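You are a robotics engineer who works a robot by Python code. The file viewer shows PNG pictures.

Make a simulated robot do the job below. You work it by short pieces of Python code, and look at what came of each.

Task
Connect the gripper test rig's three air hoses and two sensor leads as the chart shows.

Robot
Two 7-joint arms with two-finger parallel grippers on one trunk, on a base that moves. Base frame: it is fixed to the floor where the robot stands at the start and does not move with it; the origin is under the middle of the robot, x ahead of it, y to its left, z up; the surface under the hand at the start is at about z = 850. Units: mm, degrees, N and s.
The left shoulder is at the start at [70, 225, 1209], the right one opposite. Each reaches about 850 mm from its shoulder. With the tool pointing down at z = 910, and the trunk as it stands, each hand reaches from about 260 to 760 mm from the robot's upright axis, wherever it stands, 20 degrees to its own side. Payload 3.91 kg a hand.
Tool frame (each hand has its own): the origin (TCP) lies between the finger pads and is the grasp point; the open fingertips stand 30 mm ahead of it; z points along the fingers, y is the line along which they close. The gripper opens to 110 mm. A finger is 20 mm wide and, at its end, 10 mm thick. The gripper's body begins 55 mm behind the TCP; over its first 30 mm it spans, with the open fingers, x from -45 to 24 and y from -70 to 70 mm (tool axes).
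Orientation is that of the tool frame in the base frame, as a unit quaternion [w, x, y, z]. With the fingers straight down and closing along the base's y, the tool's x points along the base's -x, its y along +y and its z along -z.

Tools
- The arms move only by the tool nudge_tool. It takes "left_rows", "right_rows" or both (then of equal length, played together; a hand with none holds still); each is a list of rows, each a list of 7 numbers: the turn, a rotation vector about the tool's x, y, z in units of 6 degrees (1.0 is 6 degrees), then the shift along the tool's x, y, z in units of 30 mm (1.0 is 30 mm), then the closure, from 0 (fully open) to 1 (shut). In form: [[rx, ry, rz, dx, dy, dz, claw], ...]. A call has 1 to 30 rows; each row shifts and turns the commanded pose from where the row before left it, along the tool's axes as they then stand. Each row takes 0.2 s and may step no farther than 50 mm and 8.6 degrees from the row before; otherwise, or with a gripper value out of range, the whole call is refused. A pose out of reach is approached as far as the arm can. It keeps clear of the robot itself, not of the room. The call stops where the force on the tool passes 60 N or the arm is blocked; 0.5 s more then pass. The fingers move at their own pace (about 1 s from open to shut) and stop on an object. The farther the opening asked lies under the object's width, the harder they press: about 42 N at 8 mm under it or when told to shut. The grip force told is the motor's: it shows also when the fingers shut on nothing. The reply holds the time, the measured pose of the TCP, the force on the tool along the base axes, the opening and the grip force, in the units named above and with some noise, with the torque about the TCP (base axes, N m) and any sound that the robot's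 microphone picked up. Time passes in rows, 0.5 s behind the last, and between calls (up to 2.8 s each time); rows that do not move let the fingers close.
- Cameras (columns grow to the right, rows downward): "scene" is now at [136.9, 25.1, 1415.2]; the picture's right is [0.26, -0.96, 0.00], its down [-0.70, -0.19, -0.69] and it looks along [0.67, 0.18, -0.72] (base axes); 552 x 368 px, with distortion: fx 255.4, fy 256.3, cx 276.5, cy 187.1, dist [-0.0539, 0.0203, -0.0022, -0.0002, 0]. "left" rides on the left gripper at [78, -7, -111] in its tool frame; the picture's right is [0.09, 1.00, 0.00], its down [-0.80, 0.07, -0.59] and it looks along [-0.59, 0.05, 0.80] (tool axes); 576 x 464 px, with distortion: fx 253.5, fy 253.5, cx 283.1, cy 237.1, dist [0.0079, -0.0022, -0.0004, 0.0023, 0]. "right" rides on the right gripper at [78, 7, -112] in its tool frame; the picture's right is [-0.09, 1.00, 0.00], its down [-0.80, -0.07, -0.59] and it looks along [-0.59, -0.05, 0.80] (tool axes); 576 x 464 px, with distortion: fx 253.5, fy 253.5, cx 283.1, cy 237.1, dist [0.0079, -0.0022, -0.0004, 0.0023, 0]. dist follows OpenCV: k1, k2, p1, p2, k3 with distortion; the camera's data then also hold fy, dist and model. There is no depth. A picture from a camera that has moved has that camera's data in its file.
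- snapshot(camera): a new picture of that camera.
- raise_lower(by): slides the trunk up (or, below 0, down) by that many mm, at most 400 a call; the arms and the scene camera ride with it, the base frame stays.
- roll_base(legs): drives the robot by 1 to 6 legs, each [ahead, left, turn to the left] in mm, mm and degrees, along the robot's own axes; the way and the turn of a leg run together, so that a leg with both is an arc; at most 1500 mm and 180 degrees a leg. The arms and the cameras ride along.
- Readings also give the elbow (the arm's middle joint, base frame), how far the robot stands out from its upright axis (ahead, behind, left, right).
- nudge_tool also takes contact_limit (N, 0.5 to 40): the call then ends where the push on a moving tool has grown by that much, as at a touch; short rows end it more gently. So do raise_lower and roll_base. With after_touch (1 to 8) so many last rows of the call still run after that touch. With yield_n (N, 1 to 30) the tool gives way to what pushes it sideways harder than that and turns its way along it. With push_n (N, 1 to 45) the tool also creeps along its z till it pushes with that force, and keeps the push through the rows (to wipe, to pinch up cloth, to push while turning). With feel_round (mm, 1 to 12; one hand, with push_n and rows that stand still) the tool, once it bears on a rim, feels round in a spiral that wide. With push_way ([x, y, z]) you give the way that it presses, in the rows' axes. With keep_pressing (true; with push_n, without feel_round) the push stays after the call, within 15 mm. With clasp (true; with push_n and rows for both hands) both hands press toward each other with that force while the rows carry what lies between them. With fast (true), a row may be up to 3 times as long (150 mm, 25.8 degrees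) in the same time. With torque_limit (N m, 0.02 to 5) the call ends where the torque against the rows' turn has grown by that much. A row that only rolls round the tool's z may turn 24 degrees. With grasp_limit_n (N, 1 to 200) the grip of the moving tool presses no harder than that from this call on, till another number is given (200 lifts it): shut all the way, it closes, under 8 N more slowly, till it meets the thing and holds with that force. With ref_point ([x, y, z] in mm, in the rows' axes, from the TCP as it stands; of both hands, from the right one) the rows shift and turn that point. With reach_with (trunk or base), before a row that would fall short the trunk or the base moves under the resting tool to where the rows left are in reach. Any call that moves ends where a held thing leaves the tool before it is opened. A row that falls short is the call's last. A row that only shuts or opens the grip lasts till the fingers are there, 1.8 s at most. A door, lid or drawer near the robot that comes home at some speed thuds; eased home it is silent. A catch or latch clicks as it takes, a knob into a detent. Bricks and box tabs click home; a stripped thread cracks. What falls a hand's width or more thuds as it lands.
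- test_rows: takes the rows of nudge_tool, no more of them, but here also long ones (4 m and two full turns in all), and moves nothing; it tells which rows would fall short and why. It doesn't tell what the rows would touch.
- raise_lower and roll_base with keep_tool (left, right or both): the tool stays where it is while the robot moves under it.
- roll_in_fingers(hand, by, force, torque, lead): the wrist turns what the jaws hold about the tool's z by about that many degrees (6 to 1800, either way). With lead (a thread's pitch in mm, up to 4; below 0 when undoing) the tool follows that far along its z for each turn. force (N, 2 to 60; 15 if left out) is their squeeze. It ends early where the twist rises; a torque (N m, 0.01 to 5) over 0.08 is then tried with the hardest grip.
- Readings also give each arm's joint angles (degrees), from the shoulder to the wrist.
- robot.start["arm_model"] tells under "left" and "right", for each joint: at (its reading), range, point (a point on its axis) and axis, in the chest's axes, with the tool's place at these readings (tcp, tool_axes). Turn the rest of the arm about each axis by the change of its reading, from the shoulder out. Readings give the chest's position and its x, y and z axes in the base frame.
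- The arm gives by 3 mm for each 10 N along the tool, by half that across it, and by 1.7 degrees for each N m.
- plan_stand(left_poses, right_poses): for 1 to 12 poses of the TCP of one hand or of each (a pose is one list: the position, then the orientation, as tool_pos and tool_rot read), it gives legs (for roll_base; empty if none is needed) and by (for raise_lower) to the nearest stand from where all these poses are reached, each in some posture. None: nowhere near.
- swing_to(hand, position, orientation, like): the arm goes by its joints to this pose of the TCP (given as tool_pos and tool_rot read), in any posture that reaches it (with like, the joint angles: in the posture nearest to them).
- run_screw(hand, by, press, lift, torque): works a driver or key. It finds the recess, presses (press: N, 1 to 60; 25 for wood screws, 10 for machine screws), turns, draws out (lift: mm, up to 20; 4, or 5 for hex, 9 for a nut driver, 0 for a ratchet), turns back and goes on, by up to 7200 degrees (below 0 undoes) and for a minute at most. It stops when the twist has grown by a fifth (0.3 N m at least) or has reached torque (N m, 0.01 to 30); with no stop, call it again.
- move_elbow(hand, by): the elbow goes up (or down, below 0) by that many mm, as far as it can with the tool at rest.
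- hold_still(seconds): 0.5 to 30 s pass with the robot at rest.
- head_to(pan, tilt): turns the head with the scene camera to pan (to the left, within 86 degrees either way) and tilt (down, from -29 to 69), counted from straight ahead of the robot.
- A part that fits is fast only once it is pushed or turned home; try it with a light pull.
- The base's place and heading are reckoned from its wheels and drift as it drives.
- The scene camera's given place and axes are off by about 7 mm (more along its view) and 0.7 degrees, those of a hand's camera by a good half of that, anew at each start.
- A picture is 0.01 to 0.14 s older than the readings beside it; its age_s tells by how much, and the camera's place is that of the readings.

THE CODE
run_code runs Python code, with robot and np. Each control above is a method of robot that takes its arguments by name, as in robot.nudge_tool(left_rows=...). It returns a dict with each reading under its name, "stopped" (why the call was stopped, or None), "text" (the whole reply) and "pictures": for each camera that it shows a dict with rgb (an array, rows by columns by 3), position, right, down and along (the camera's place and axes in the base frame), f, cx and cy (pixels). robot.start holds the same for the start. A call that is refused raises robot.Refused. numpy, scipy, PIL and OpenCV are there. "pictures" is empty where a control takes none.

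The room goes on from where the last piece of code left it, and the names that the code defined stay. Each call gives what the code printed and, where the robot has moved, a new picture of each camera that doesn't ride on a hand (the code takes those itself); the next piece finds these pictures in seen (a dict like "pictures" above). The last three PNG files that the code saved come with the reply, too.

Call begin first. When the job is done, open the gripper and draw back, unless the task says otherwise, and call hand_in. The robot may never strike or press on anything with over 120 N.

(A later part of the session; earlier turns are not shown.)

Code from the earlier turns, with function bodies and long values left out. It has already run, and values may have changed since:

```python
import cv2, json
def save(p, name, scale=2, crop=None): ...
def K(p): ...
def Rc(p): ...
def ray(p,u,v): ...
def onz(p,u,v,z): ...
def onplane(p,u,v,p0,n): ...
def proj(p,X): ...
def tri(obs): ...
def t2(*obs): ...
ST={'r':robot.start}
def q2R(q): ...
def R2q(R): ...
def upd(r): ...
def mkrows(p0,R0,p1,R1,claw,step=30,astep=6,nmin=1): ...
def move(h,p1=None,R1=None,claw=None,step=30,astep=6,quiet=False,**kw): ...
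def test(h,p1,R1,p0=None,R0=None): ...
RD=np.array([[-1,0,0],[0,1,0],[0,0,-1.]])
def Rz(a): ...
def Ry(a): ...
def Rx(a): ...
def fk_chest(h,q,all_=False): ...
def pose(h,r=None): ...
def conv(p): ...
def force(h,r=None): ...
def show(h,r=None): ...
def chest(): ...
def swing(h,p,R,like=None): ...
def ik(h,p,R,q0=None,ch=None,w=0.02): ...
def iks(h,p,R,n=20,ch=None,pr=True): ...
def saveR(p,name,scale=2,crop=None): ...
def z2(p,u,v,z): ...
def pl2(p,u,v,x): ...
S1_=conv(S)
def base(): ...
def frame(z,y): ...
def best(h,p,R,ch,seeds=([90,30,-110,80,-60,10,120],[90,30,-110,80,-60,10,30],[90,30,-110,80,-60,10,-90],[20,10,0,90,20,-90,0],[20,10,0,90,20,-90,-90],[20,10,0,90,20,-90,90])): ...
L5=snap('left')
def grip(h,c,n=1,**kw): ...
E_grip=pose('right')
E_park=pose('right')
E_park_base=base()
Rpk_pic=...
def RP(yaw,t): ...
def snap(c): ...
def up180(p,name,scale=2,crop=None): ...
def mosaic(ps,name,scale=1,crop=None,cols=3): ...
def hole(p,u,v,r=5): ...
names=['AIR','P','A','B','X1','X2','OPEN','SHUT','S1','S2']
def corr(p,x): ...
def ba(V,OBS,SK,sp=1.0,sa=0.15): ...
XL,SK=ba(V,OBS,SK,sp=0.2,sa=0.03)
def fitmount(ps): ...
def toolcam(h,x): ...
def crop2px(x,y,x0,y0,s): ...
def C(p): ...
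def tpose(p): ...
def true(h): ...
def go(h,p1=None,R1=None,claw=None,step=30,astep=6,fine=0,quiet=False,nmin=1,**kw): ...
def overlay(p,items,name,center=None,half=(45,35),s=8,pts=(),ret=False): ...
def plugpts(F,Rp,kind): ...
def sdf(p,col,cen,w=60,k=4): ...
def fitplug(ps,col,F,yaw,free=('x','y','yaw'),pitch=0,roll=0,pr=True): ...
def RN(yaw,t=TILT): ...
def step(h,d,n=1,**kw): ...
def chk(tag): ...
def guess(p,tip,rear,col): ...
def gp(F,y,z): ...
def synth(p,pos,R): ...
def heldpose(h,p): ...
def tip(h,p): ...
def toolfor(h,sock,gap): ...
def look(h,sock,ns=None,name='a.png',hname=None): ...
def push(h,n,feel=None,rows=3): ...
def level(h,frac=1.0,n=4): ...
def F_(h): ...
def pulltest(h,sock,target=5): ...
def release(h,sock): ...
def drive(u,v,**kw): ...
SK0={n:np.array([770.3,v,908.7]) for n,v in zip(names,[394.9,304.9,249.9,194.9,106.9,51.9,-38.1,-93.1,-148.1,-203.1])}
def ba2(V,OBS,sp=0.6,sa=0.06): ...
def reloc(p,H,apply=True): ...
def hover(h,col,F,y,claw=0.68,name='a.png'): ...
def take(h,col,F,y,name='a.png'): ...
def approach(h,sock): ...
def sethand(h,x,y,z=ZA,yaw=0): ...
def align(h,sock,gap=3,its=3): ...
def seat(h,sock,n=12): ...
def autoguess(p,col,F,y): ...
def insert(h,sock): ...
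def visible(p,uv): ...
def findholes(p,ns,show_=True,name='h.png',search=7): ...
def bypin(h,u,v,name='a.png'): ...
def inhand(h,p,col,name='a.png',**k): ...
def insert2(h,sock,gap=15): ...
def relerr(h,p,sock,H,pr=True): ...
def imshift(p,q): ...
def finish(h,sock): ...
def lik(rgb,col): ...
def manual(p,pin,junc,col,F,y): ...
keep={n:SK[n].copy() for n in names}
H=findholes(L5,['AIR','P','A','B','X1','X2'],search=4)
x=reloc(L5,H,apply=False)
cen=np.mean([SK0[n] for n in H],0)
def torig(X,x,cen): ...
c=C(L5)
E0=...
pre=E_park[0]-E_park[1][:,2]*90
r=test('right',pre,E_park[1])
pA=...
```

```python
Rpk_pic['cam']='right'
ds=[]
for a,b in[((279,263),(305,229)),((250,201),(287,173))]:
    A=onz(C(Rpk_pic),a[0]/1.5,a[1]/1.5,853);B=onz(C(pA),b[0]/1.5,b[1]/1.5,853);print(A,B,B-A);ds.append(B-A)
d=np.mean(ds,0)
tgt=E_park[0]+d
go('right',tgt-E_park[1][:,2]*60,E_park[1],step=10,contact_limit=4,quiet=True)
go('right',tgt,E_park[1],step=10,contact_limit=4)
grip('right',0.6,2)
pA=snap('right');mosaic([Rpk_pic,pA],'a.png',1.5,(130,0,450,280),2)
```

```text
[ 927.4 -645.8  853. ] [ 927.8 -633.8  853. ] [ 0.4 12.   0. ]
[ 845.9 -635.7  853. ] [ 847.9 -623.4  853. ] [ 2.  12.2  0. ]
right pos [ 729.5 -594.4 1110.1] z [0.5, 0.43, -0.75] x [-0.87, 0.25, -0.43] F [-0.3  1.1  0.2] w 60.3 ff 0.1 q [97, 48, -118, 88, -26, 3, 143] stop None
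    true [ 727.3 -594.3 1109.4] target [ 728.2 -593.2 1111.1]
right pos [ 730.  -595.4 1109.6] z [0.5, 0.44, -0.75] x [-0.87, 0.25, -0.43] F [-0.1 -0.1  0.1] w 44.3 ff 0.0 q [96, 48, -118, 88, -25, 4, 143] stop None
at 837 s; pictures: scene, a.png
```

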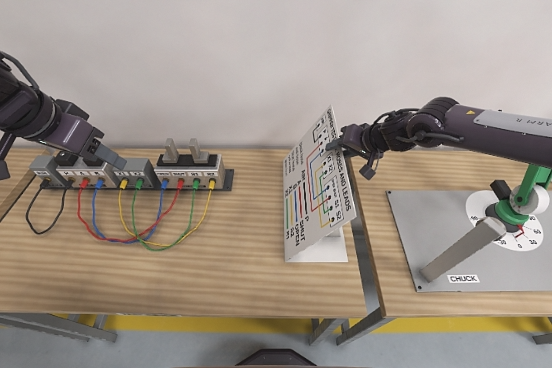

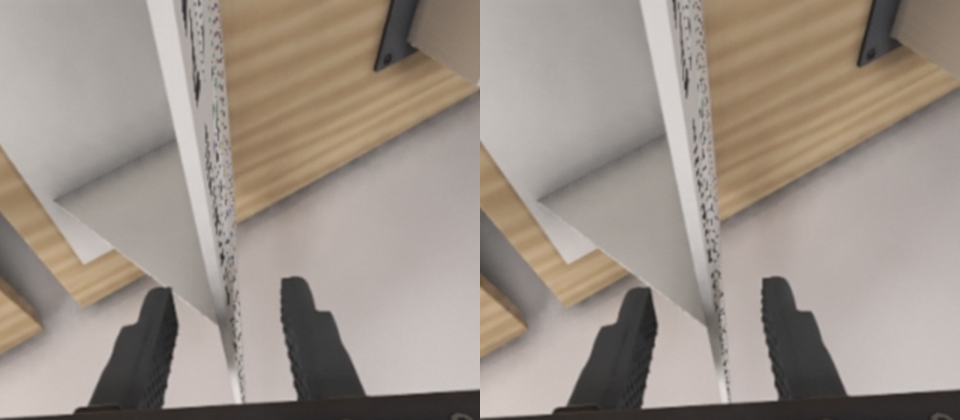

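```python
a,R=pose('right');step('right',R[:,1]*1.5,1)
grip('right',0.9,3);grip('right',1.0,2)
E_re=true('right');print(E_re[0])
r=go('right',E_re[0]+[0,0,40],E_re[1],step=8,contact_limit=10)
Rg=Rz(90)@E_re[1];zl=E_re[0][2]+40
r=go('right',[655,-525,zl],Rz(45)@E_re[1],astep=3,step=10,contact_limit=8,quiet=True)
if not r['stopped']: r=go('right',[630,-510,zl],Rg,astep=3,step=10,contact_limit=8)
r=test('right',[485,-490,zl],Rg)
```

```text
right pos [ 728.7 -593.9 1110.8] z [0.5, 0.43, -0.75] x [-0.87, 0.25, -0.43] F [ 0.5 -0.4 -0.2] w 11.4 ff 0.0 q [96, 48, -118, 88, -26, 4, 143] stop None
right pos [ 729.2 -594.  1111.3] z [0.5, 0.43, -0.75] x [-0.87, 0.25, -0.43] F [ 0.2  1.  -0.1] w 2.8 ff 41.8 q [96, 48, -118, 88, -26, 3, 142] stop None
[ 728.2 -594.3 1110.5]
right pos [ 729.2 -594.5 1150.3] z [0.5, 0.43, -0.75] x [-0.87, 0.25, -0.43] F [-0.3  0.4 -3.3] w 2.8 ff 41.9 q [100, 49, -116, 90, -30, 5, 144] stop None
    true [ 729.5 -594.8 1150.7] target [ 728.2 -594.3 1150.5]
right pos [ 631.  -509.7 1151.1] z [-0.43, 0.5, -0.75] x [-0.24, -0.87, -0.43] F [-0.1  0.3 -3.6] w 2.8 ff 42.1 q [108, 18, -139, 67, -31, 70, 80] stop None
    true [ 629.8 -509.3 1151.2] target [ 630.  -510.  1150.5]
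every row is in reach
at 851 s; pictures: scene
```

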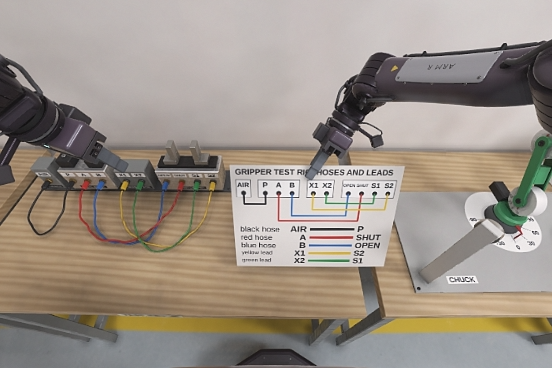

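```python
go('right',[485,-480,zl],Rg,step=10,contact_limit=8)
b=base();drive(b[0]-3,b[1]+400);show('right');show('left')
go('left',[560,330,1130],Rz(-55)@Ry(-25)@RD,claw=0.0)
pL=snap('left');save(pL,'a.png',2,(0,0,576,300))
```

```text
right pos [ 485.9 -479.1 1151.7] z [-0.43, 0.5, -0.75] x [-0.25, -0.87, -0.43] F [ 0.3  0.4 -3.7] w 2.8 ff 41.8 q [111, 36, -127, 104, -38, 47, 86] stop None
    true [ 485.1 -480.7 1149. ] target [ 485.  -480.  1150.5]
base [ 76.1 -10.5   1.1] None
right pos [ 484.2  -71.  1149.8] z [-0.44, 0.5, -0.75] x [-0.25, -0.87, -0.44] F [-0.7 -0.2 -3.9] w 2.8 ff 42.0 q [111, 36, -128, 104, -38, 47, 86] stop None
left pos [ 530.6  309.5 1277.6] z [0.33, -0.11, -0.94] x [-0.89, 0.3, -0.34] F [ 0.1 -0.6 -0.4] w 55.6 ff 0.1 q [129, 77, -109, 119, -84, 9, 113] stop None
left pos [ 560.3  328.3 1131.6] z [0.24, -0.35, -0.91] x [-0.52, 0.74, -0.43] F [-0.1  0.3  0. ] w 110.0 ff 0.1 q [108, 78, -118, 104, -57, 14, 62] stop None
    true [ 559.7  328.4 1133.2] target [ 560.  330. 1130.]
at 864 s; pictures: scene, a.png
```

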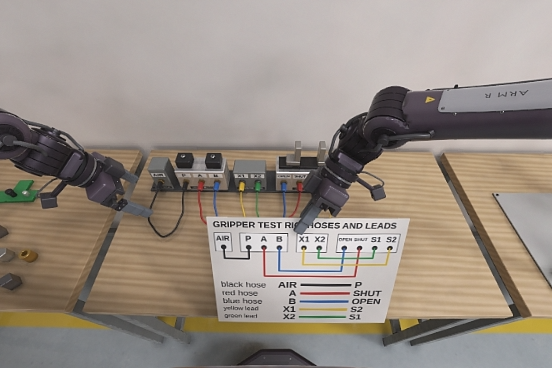

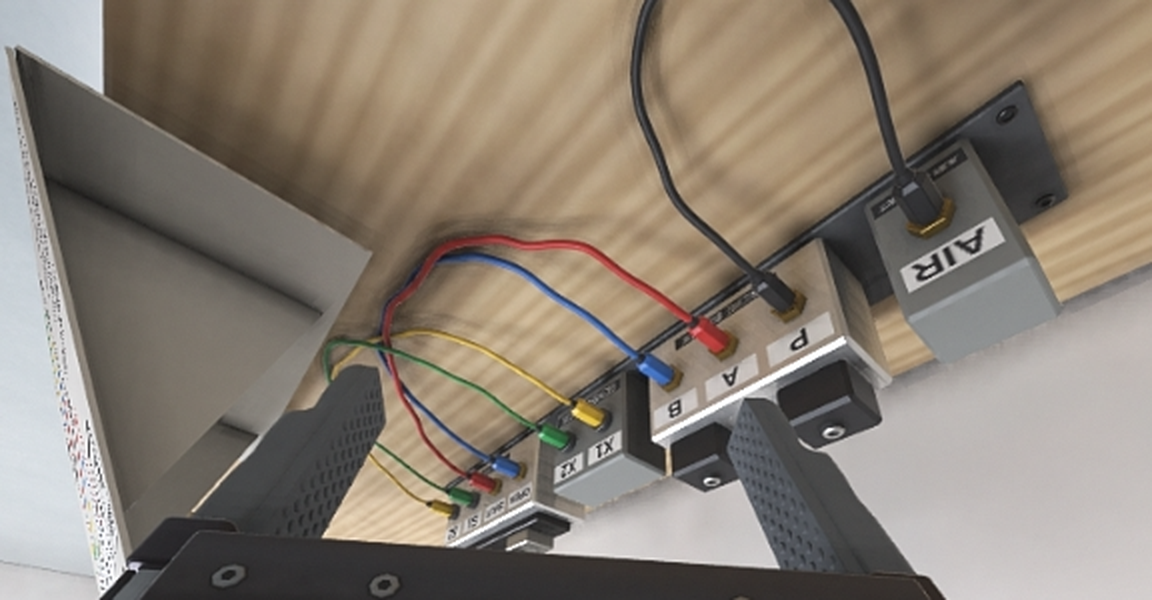

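```python
c=C(pL)
corner=z2(c,1020,80,858);print('plate corner now',corner,'rig frame (765.2,448.2); in L5',torig(z2(C(L5),806,292,858),x,cen))
for uvL5,uvN in[((683,436),(834,432)),((590,449),(711,481))]:
    A=torig(z2(C(L5),*uvL5,992),x,cen);B=z2(c,*uvN,992);print('screw',A,B,B-A)
print('foot BL',z2(c,372,253,893),'FL',z2(c,18,46,893))
print('loop apexes',z2(c,325,345,858),z2(c,425,270,858))
print(true('right')[0])
```

```text
plate corner now [765.9 462.1 858. ] rig frame (765.2,448.2); in L5 [770.8 452.5 858. ]
screw [822.1 301.5 992. ] [822.2 304.9 992. ] [ 0.1  3.4 -0. ]
screw [819.3 200.2 992. ] [822.2 200.5 992. ] [ 2.8  0.3 -0. ]
foot BL [526.7 137.8 893. ] FL [339.7 136.9 893. ]
loop apexes [535.5 -32.  858. ] [570.5 118.6 858. ]
[ 484.9  -68.7 1151.3]
at 864 s; pictures: none, as the robot has not moved
```

```python
def rigoff(p,items,z=908.7):
    ds=[]
    for n,col in items:
        F,_,s=fitplug([p],col,SK0[n]+[1,5,0],0,('x','y'),pr=False);ds.append(F-SK0[n]);print(n,F-SK0[n])
    return np.median(ds,0)
off=rigoff(pL,[('A','red'),('B','blue'),('X1','yellow'),('X2','green')]);print(off)
vT=-68.7+(119.5+off[1]-137.4);print('target v',vT)
go('right',[480,vT,1122],Rg,step=8,contact_limit=5)
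r=step('right',[0,0,-16],12,contact_limit=2.0);show('right');print(F_('right'),true('right')[0])
pL=snap('left');save(pL,'a.png',2,(0,0,576,300))
```

```text
A [-1.4  6.5  0. ]
B [-1.   6.8  0. ]
X1 [-1.1  3.2  0. ]
X2 [1.6 5.9 0. ]
[-1.1  6.2  0. ]
target v -80.41134654519273
right pos [ 480.4  -80.3 1121.7] z [-0.43, 0.5, -0.75] x [-0.25, -0.86, -0.44] F [ 0.3 -0.6 -3.2] w 2.8 ff 42.2 q [106, 38, -127, 103, -40, 43, 82] stop None
    true [ 478.6  -81.9 1120.6] target [ 480.   -80.4 1122. ]
right pos [ 480.6  -79.4 1109.9] z [-0.43, 0.5, -0.75] x [-0.25, -0.86, -0.44] F [-0.2 -0.7 -1.8] w 2.8 ff 42.3 q [105, 37, -127, 102, -40, 43, 81] stop stopped in row 10 (right hand): the force on the tool changed by as much as was asked; the commanded pose now lies on the row's line, as far along as the tool got
[ 0.7  1.  -1.1] [ 479.4  -81.9 1111. ]
at 868 s; pictures: scene, a.png
```

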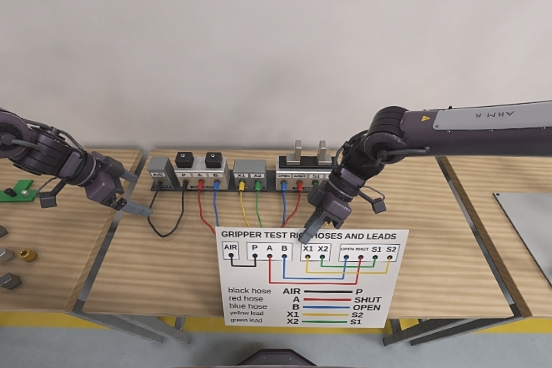

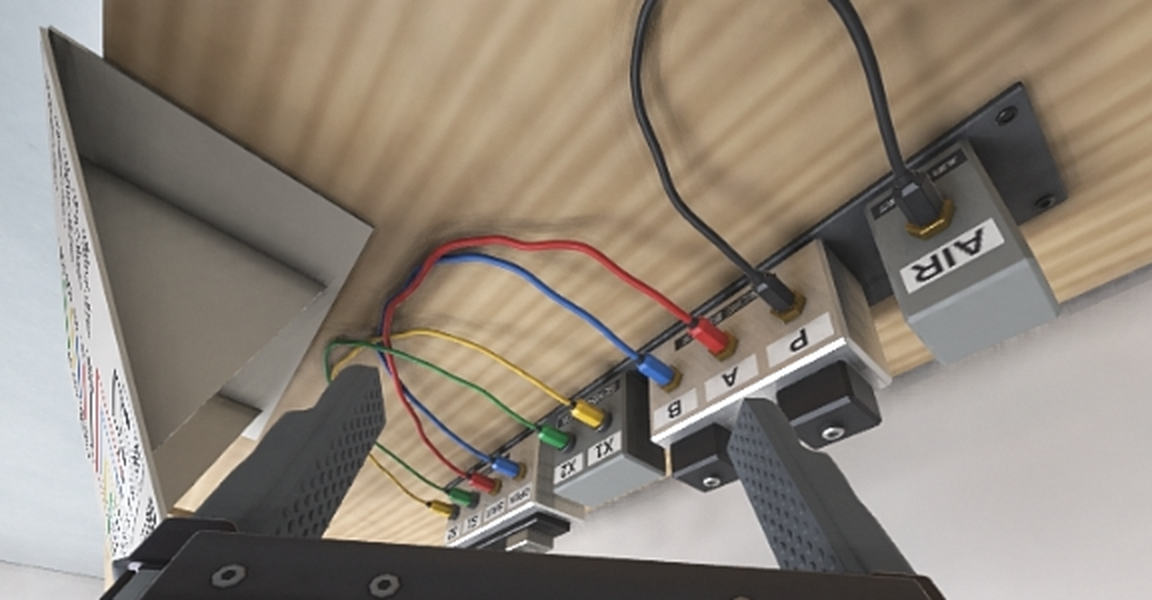

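```python
go('left',[560,300,1100],Rz(-70)@Ry(-25)@RD,claw=0.0,quiet=True)
ps=[]
for i in range(2):
    r=step('right',[32,0,0],10,contact_limit=6);print(F_('right'),true('right')[0],ST['r']['right_ft_torque'],r['stopped'])
    ps.append(snap('left'))
    if r['stopped']: break
mosaic(ps,'a.png',1.8,(0,0,576,290),1)
```

```text
[-0.8 -0.4 -2.1] [ 509.8  -80.9 1111.1] [0.07, -0.07, 0.03] None
[-1.3 -0.1 -0.7] [ 542.5  -80.3 1111.6] [-0.03, 0.16, 0.15] None
at 876 s; pictures: scene, a.png
```

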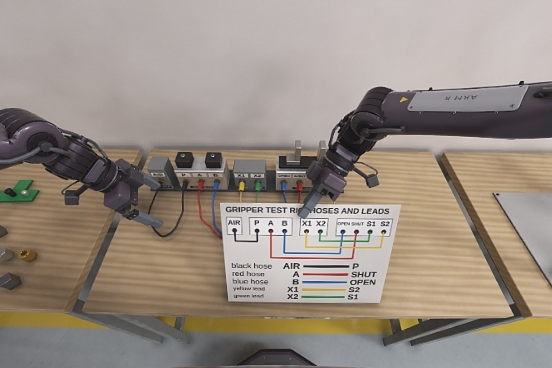

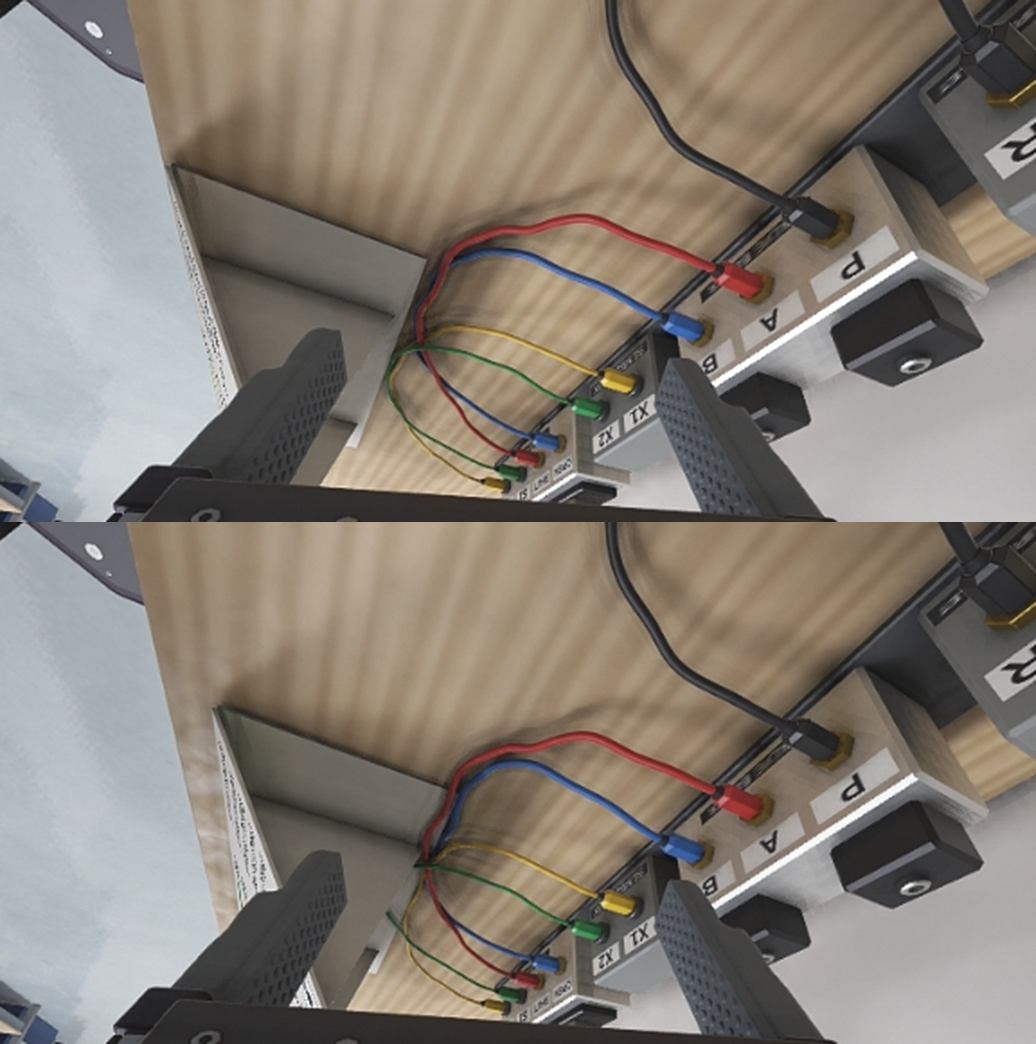

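```python
go('left',[660,170,1040],Rz(-105)@Ry(-25)@RD,claw=0.3,step=15,contact_limit=4)
pL=snap('left');save(pL,'a.png',3,(100,30,460,280))
```

```text
left pos [ 661.6  171.  1040.7] z [-0.11, -0.41, -0.9] x [0.24, 0.87, -0.43] F [-0.  -0.3 -0.4] w 77.2 ff 0.1 q [93, 28, -124, 62, -49, 40, 27] stop None
    true [ 660.2  170.  1041.2] target [ 660.  170. 1040.]
at 884 s; pictures: scene, a.png
```

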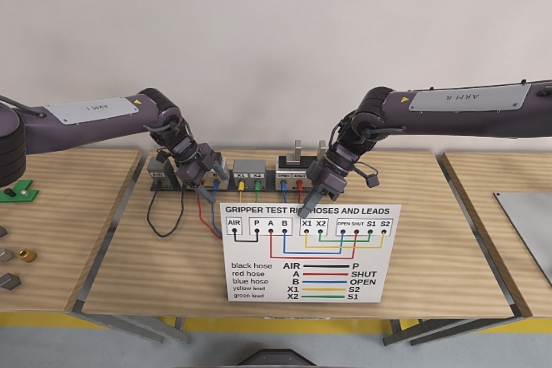

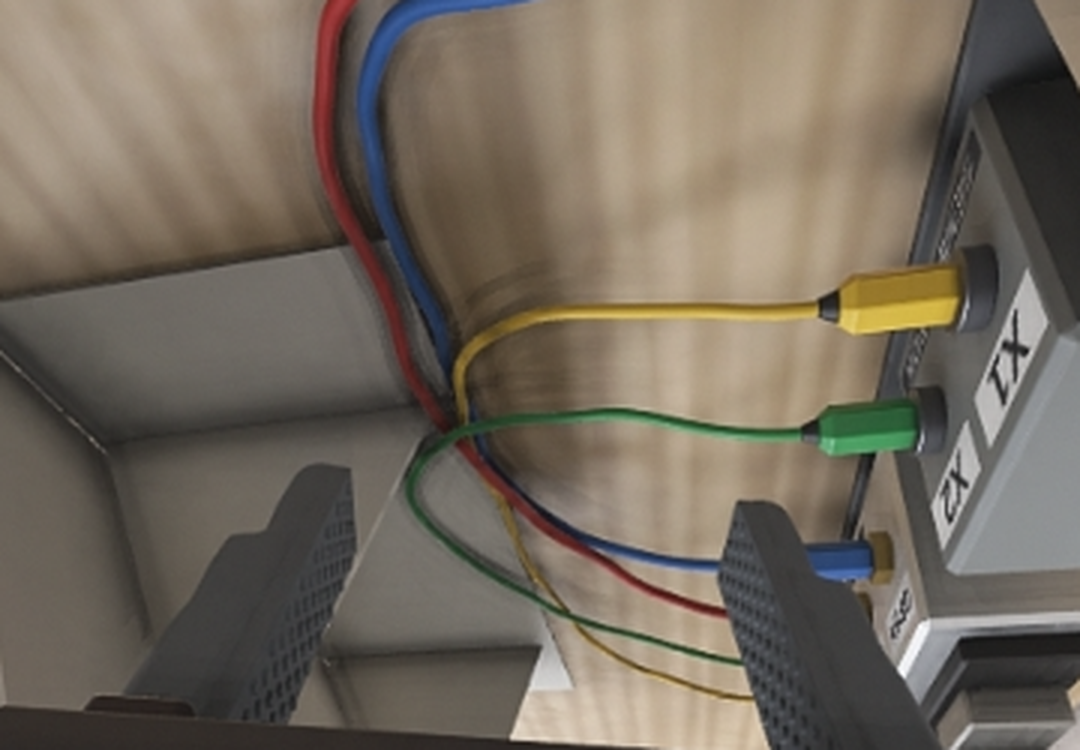

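```python
go('left',[665,205,1040],Rz(-100)@Ry(-28)@RD,claw=0.0,step=15,contact_limit=4,quiet=True)
ps=[]
for i in range(2):
    r=step('right',[24,0,0],8,contact_limit=6);print(F_('right'),true('right')[0],ST['r']['right_ft_torque'],r['stopped'])
    ps.append(snap('left'))
    if r['stopped']: break
mosaic(ps,'a.png',2.2,(70,10,500,270),1)
```

```text
[-2.6 -0.6  1.1] [ 565.6  -84.2 1110.6] [-0.19, 0.47, 0.22] None
[-2.8 -1.3 -0.8] [ 590.2  -82.1 1111.2] [-0.06, 0.42, 0.28] None
at 891 s; pictures: scene, a.png
```

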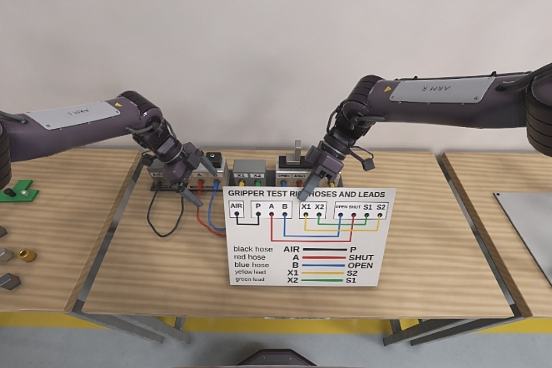

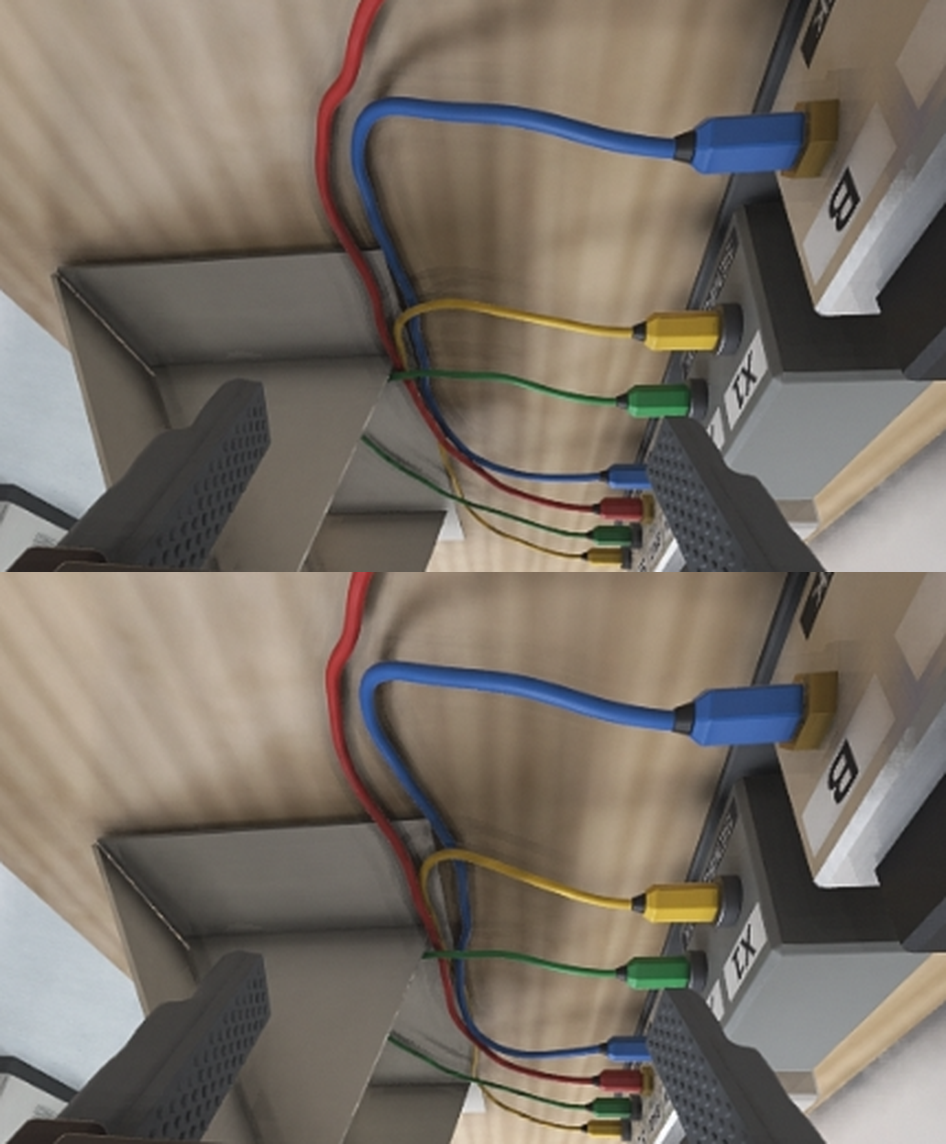

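```python
r=step('right',[24,0,0],8,contact_limit=6);print(F_('right'),true('right')[0],ST['r']['right_ft_torque'],r['stopped'])
r=step('right',[-3,0,0],2);upd(robot.hold_still(seconds=1.5));print(force('right'),true('right')[0],ST['r']['right_ft_torque'])
pL=snap('left');save(pL,'a.png',2.2,(40,0,520,270))
```

```text
[-2.1  0.1 -1.4] [ 614.2  -82.5 1111.9] [-0.1, 0.42, 0.23] None
[-2.9  0.4 -1.3] [ 612.6  -80.4 1112. ] [-0.03, 0.2, 0.22]
at 896 s; pictures: scene, a.png
```

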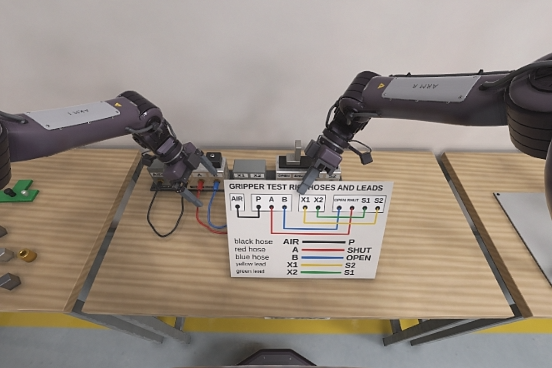

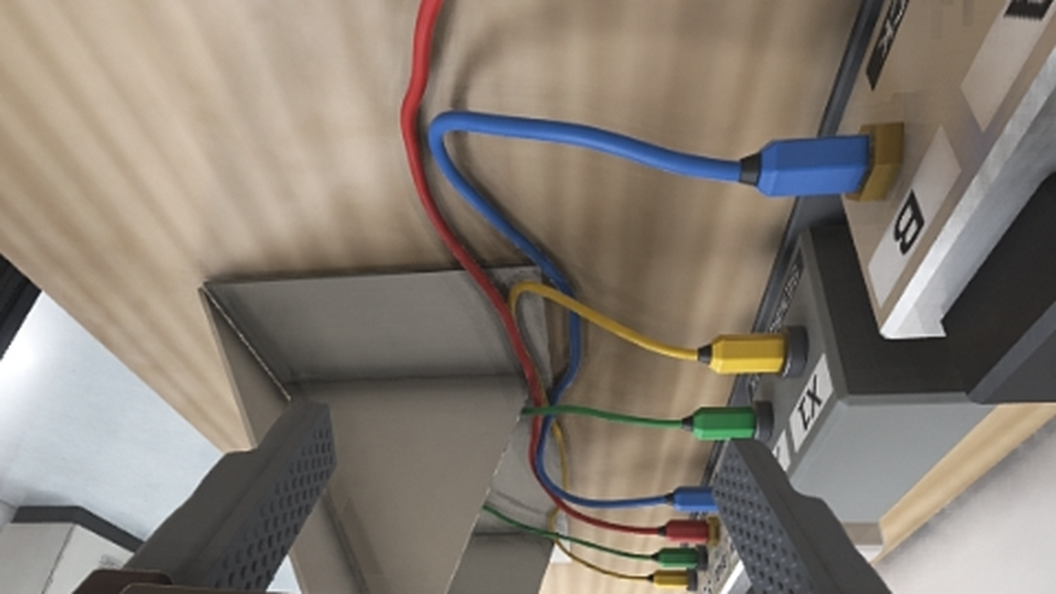

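```python
step('right',[0,0,-1],1);print(F_('right'))
grip('right',0.82,3)
ps=[snap('left')]
upd(robot.hold_still(seconds=8));print(force('right'));ps.append(snap('left'))
pR=snap('right');save(pR,'b.png',1.5,(130,0,450,280))
mosaic(ps,'a.png',2.2,(40,60,520,270),1)
```

```text
[-1.3  0.5  2.8]
right pos [ 613.2  -81.6 1111.5] z [-0.44, 0.5, -0.74] x [-0.25, -0.87, -0.43] F [-1.1  0.5  0.2] w 19.6 ff 0.6 q [101, 18, -132, 66, -41, 65, 73] stop None
[-0.2  0.3 -0.1]
at 906 s; pictures: scene, b.png, a.png
```

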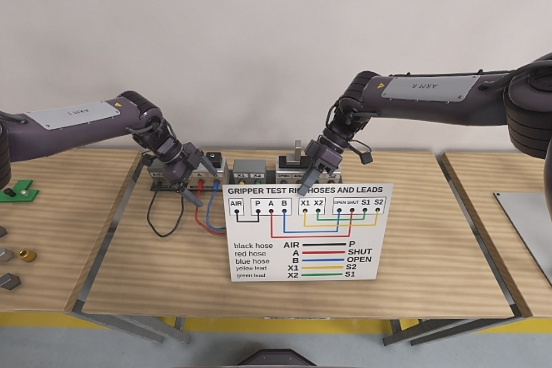

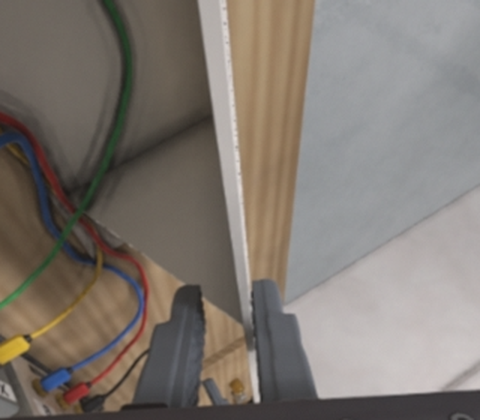

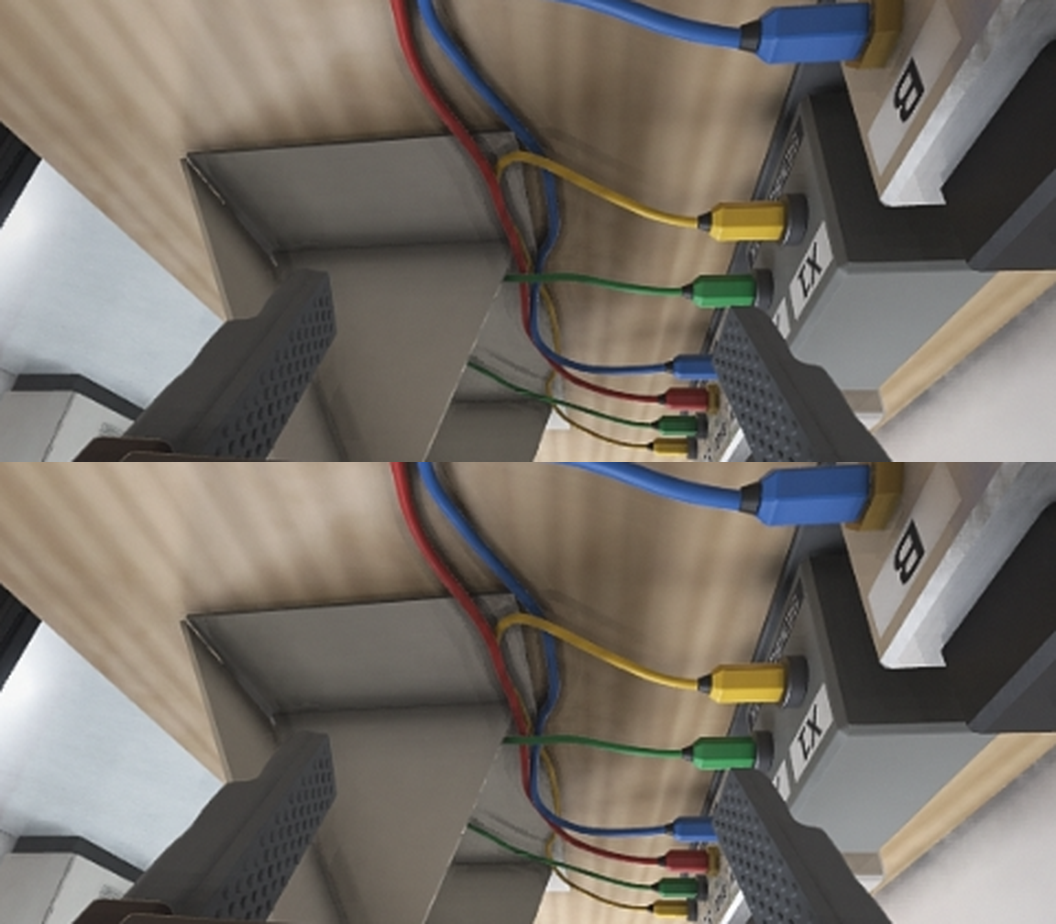

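```python
def easel(p,uvF,uvB,org,s):
    c=C(p);F=onz(c,*crop2px(*uvF,*org,s),852);B=onz(c,*crop2px(*uvB,*org,s),852);print('front-left',F,'back-left',B);return F,B
easel(pL,(203,287),(541,266),(40,0),2.2)
easel(ps[1],(183,158),(514,131),(40,60),2.2)
grip('right',0.5,3)
upd(robot.hold_still(seconds=6));print(force('right'))
pL2=snap('left');save(pL2,'a.png',2.2,(40,0,520,270))
pR=snap('right');save(pR,'b.png',1.5,(80,0,450,280))
print(rigoff(pL2,[('B','blue'),('X1','yellow'),('X2','green')]))
```

```text
front-left [462.3 119.5 852. ] back-left [654.5 122.8 852. ]
front-left [449.1 118.  852. ] back-left [640.6 125.3 852. ]
right pos [ 613.5  -81.1 1111.3] z [-0.44, 0.5, -0.75] x [-0.25, -0.86, -0.44] F [-0.4  0.  -0.3] w 54.7 ff 0.1 q [101, 19, -132, 66, -41, 64, 73] stop None
[-0.7  0.2 -1. ]
B [-2.3  8.2  0. ]
X1 [-2.2  2.9  0. ]
X2 [-0.8  6.5  0. ]
[-2.2  6.5  0. ]
at 914 s; pictures: scene, a.png, b.png
```

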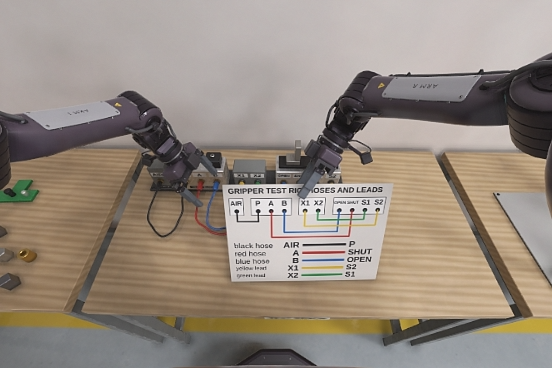

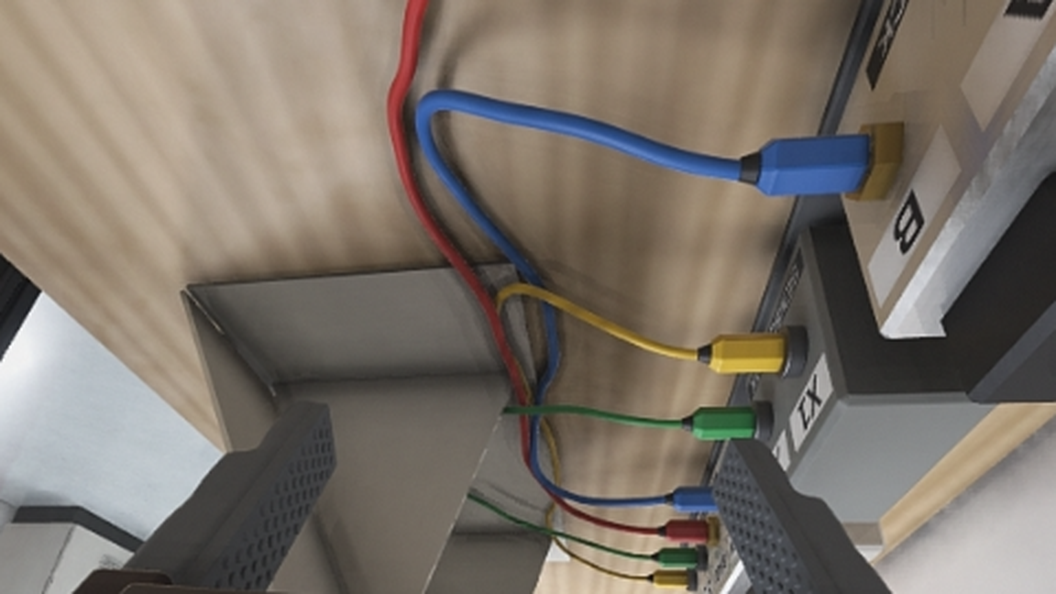

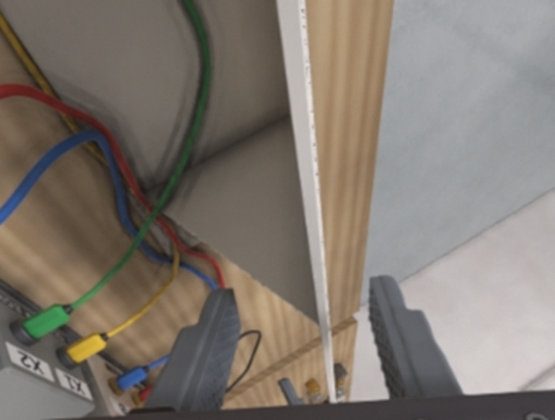

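```python
a,R=pose('right');step('right',R[:,1]*5,1)
go('right',a+R[:,1]*5-R[:,2]*85,R,step=12,contact_limit=4)
q0=snap('left');s0=snap('scene')
for i in range(2): upd(robot.hold_still(seconds=30))
q1=snap('left');s1=snap('scene')
def shift(p,q,box):
    a=cv2.cvtColor(p['rgb'],cv2.COLOR_RGB2GRAY).astype(np.float32)[box[1]:box[3],box[0]:box[2]];b=cv2.cvtColor(q['rgb'],cv2.COLOR_RGB2GRAY).astype(np.float32)[box[1]:box[3],box[0]:box[2]]
    cc,W=cv2.findTransformECC(a,b,np.eye(2,3,dtype=np.float32),cv2.MOTION_TRANSLATION,(3,100,1e-6),None,3);return np.round(W[:,2].astype(float),2).tolist()
print('easel corner px',shift(q0,q1,(110,115,150,160)),'since opening',shift(pL2,q1,(110,115,150,160)),'rig px',shift(q0,q1,(370,50,450,110)))
print('scene: chart px',shift(s0,s1,(235,235,375,280)))
save(s1,'a.png',2)
```

```text
right pos [ 647.  -124.7 1177. ] z [-0.43, 0.5, -0.75] x [-0.25, -0.86, -0.43] F [-0.4  0.1 -0.2] w 54.7 ff 0.0 q [109, 18, -139, 60, -43, 76, 69] stop None
    true [ 646.1 -125.  1178.1] target [ 646.2 -123.9 1177.2]
easel corner px [0.05, 0.01] since opening [-0.05, -0.04] rig px [0.02, 0.0]
scene: chart px [0.03, 0.01]
at 978 s; pictures: scene, a.png
```

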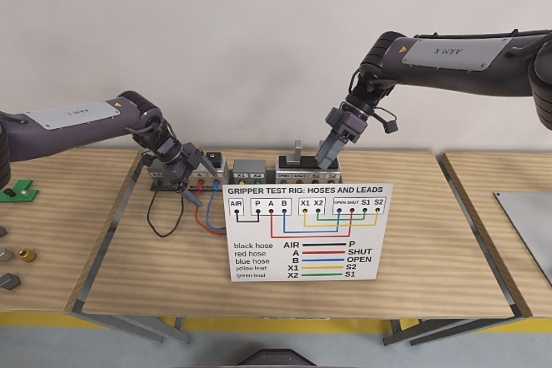

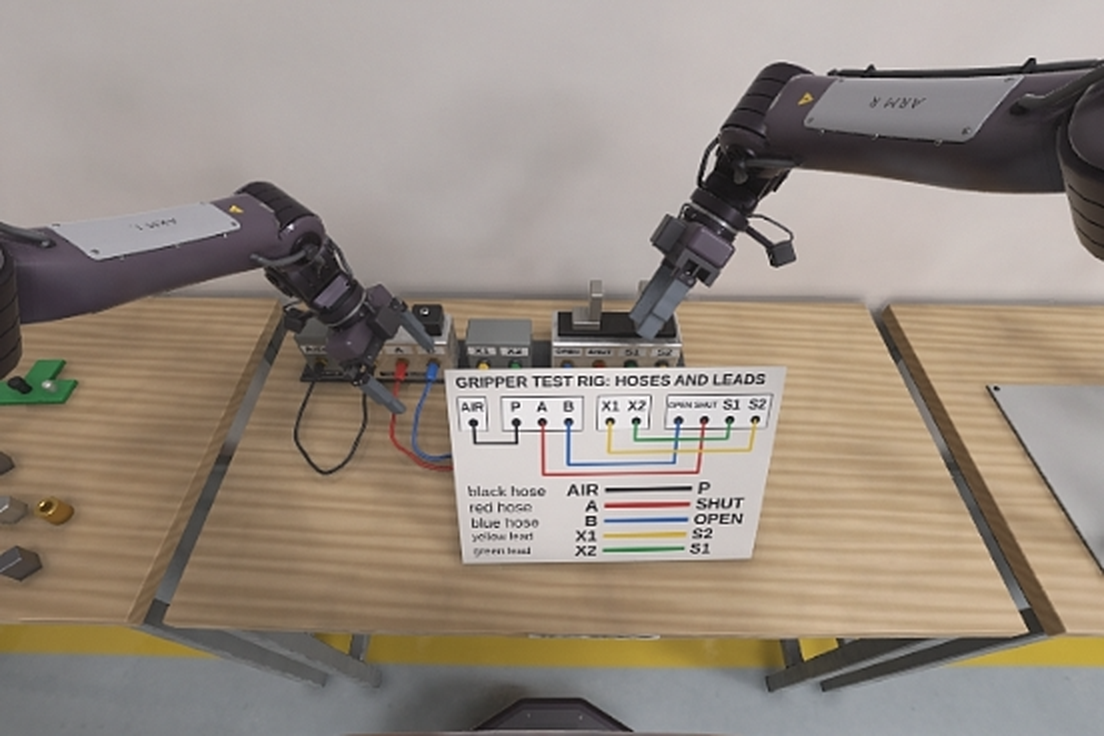

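```python
now=[z2(s1,*uv,851) for uv in[(461,562),(752,558),(166,627),(1030,634)]]
old=[z2(S1_,*uv,851) for uv in[(573,519),(840,518),(293,601),(1030,607)]]
def rel(pts):
    d=pts[3]-pts[2];d/=np.linalg.norm(d);n=np.array([-d[1],d[0],0]);return [np.array([(q-pts[2])@n,(q-pts[2])@d]) for q in pts[:2]]
print('from front edge, from left corner: now',rel(now),'start',rel(old))
c=C(pL2);print('left cam',onz(c,*crop2px(186,287,40,0,2.2),852)-[-2.2,6.5,0],'start',E0['BL'])
go('right',[700,-170,1200],Rz(55)@Ry(-5)@RD,claw=0.5,step=15,astep=4,contact_limit=4)
pR=snap('right');save(pR,'b.png',3,(110,0,460,270))
go('left',[640,340,1130],Rz(-55)@Ry(-15)@RD,claw=0.0,step=15,contact_limit=4)
pF=snap('left');save(pF,'a.png',2.2,(40,0,560,280))
```

```text
from front edge, from left corner: now [array([ 99. , 400.2]), array([107. , 830.2])] start [array([133.5, 402.9]), array([136.7, 829.3])]
left cam [454.5 113.5 852. ] start [486.  120.4 851. ]
right pos [ 701.5 -168.2 1199.1] z [0.05, 0.08, -1.0] x [-0.57, -0.82, -0.09] F [-0.9  0.7  0.6] w 54.7 ff 0.0 q [116, 19, -128, 69, -65, 33, 86] stop None
    true [ 702.2 -167.8 1198.2] target [ 700. -170. 1200.]
left pos [ 638.8  338.6 1128.3] z [0.15, -0.21, -0.97] x [-0.56, 0.79, -0.26] F [-1.1 -0.4  0.9] w 110.1 ff 0.0 q [104, 57, -116, 82, -64, 17, 61] stop None
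    true [ 638.7  339.8 1130.5] target [ 640.  340. 1130.]
at 989 s; pictures: scene, b.png, a.png
```

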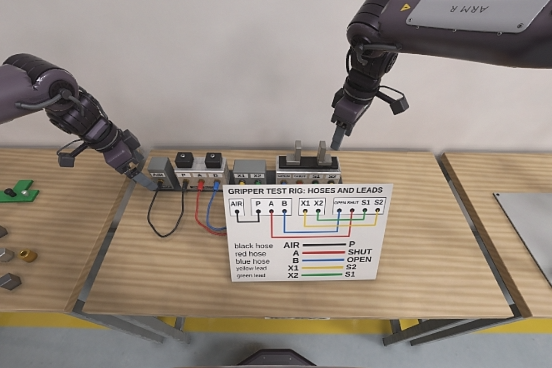

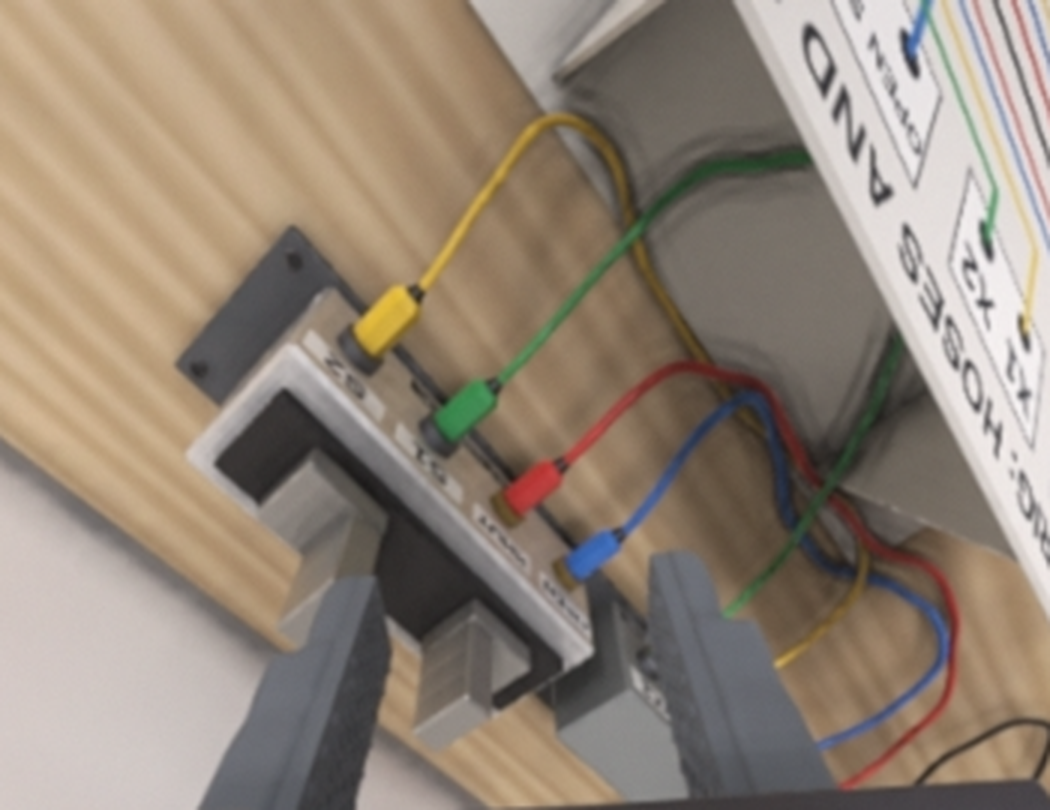

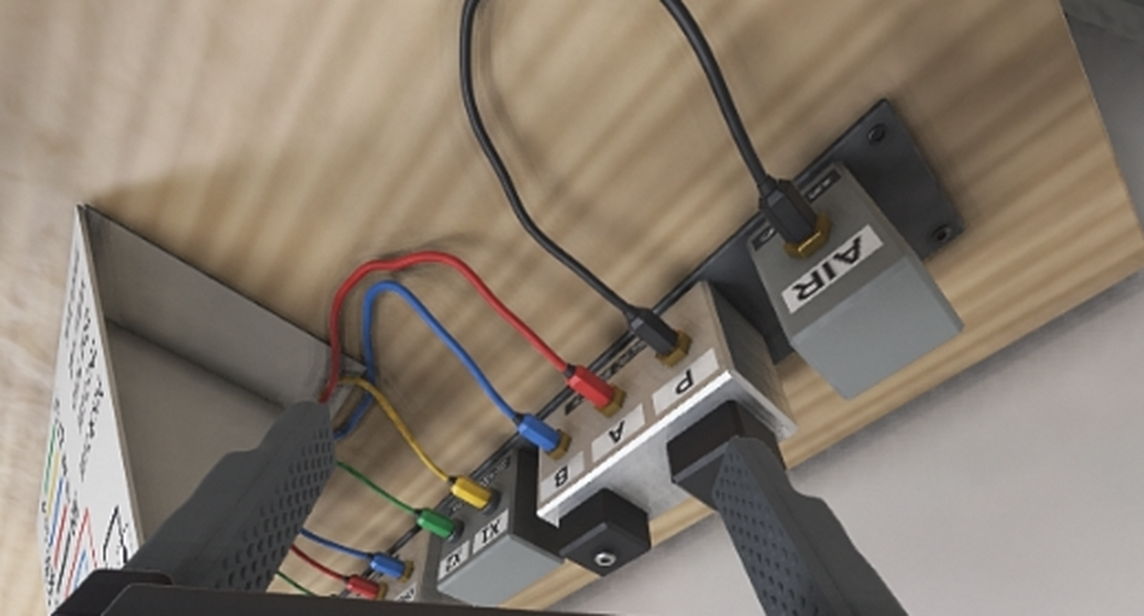

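```python
go('right',[640,-230,1290],Rz(35)@Ry(-15)@RD,claw=0.0,step=20,quiet=True)
go('right',[510,-330,1320],RN(25,25),claw=0.0,step=20)
go('left',[590,360,1240],Rz(-35)@Ry(-20)@RD,claw=0.0,step=20,quiet=True)
go('left',[520,370,1300],RN(-25,25),claw=0.0,step=20)
upd(robot.hold_still(seconds=3))
s2=snap('scene');save(s2,'a.png',2);print('chart px since last check',shift(s1,s2,(235,235,375,280)),'rig',shift(s1,s2,(232,152,268,180)))
```

```text
right pos [ 510.6 -330.3 1320.6] z [0.38, 0.18, -0.91] x [-0.82, -0.38, -0.42] F [-0.1 -0.4  0.2] w 110.0 ff 0.1 q [165, 83, -137, 125, -84, 15, 110] stop None
    true [ 509.4 -330.5 1317.7] target [ 510. -330. 1320.]
left pos [ 520.8  372.1 1299.7] z [0.38, -0.18, -0.91] x [-0.82, 0.38, -0.42] F [-0.1  0.   0.2] w 110.1 ff 0.1 q [146, 88, -124, 115, -84, 10, 93] stop None
    true [ 519.5  371.1 1298.3] target [ 520.  370. 1300.]
chart px since last check [-0.83, 1.41] rig [0.43, 3.04]
at 1001 s; pictures: scene, a.png
```

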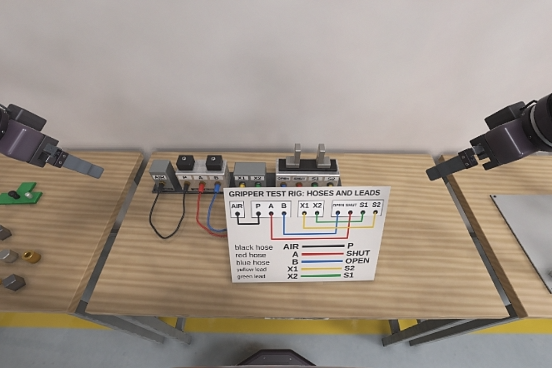

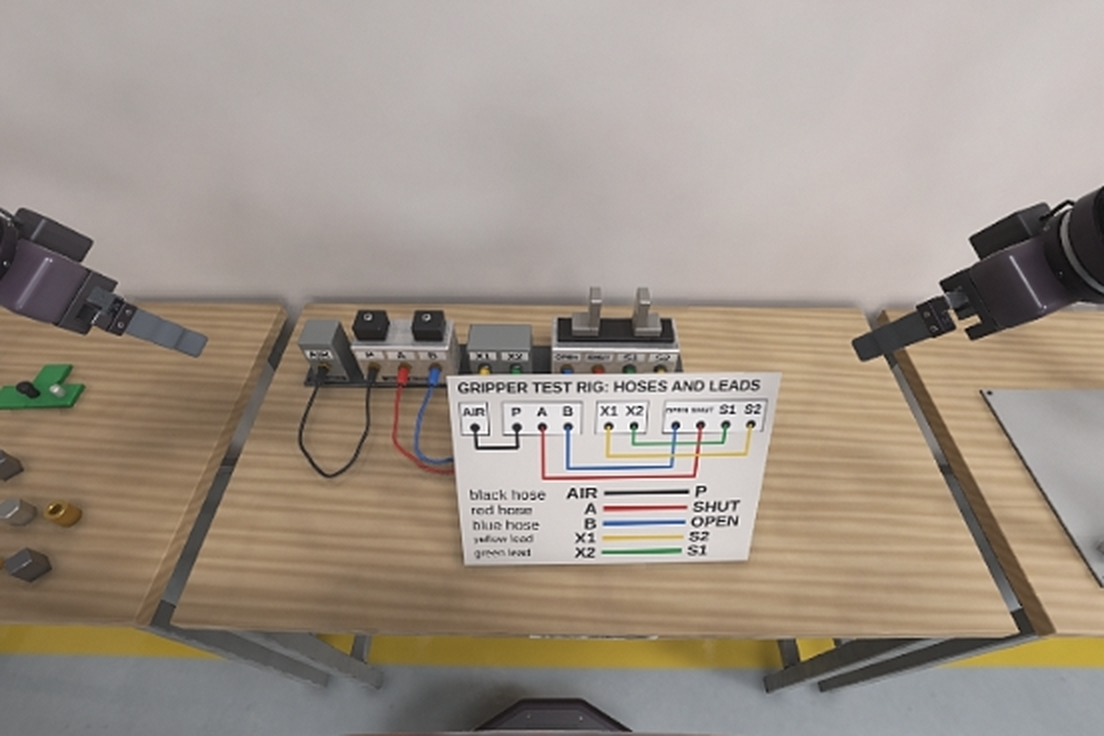

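```python
print(s1['position'],s2['position'])
now=[z2(s2,*uv,851) for uv in[(464,565),(749,561),(171,628),(1024,634)]]
print('now',rel(now),'start',rel(old))
```

```text
[ 217.   -13.  1606.5] [ 212.5  -13.5 1621.5]
now [array([ 97.4, 405.7]), array([105.1, 834.1])] start [array([133.5, 402.9]), array([136.7, 829.3])]
at 1001 s; pictures: none, as the robot has not moved
```

Request:
hand_in()

```text
Handed in.
```

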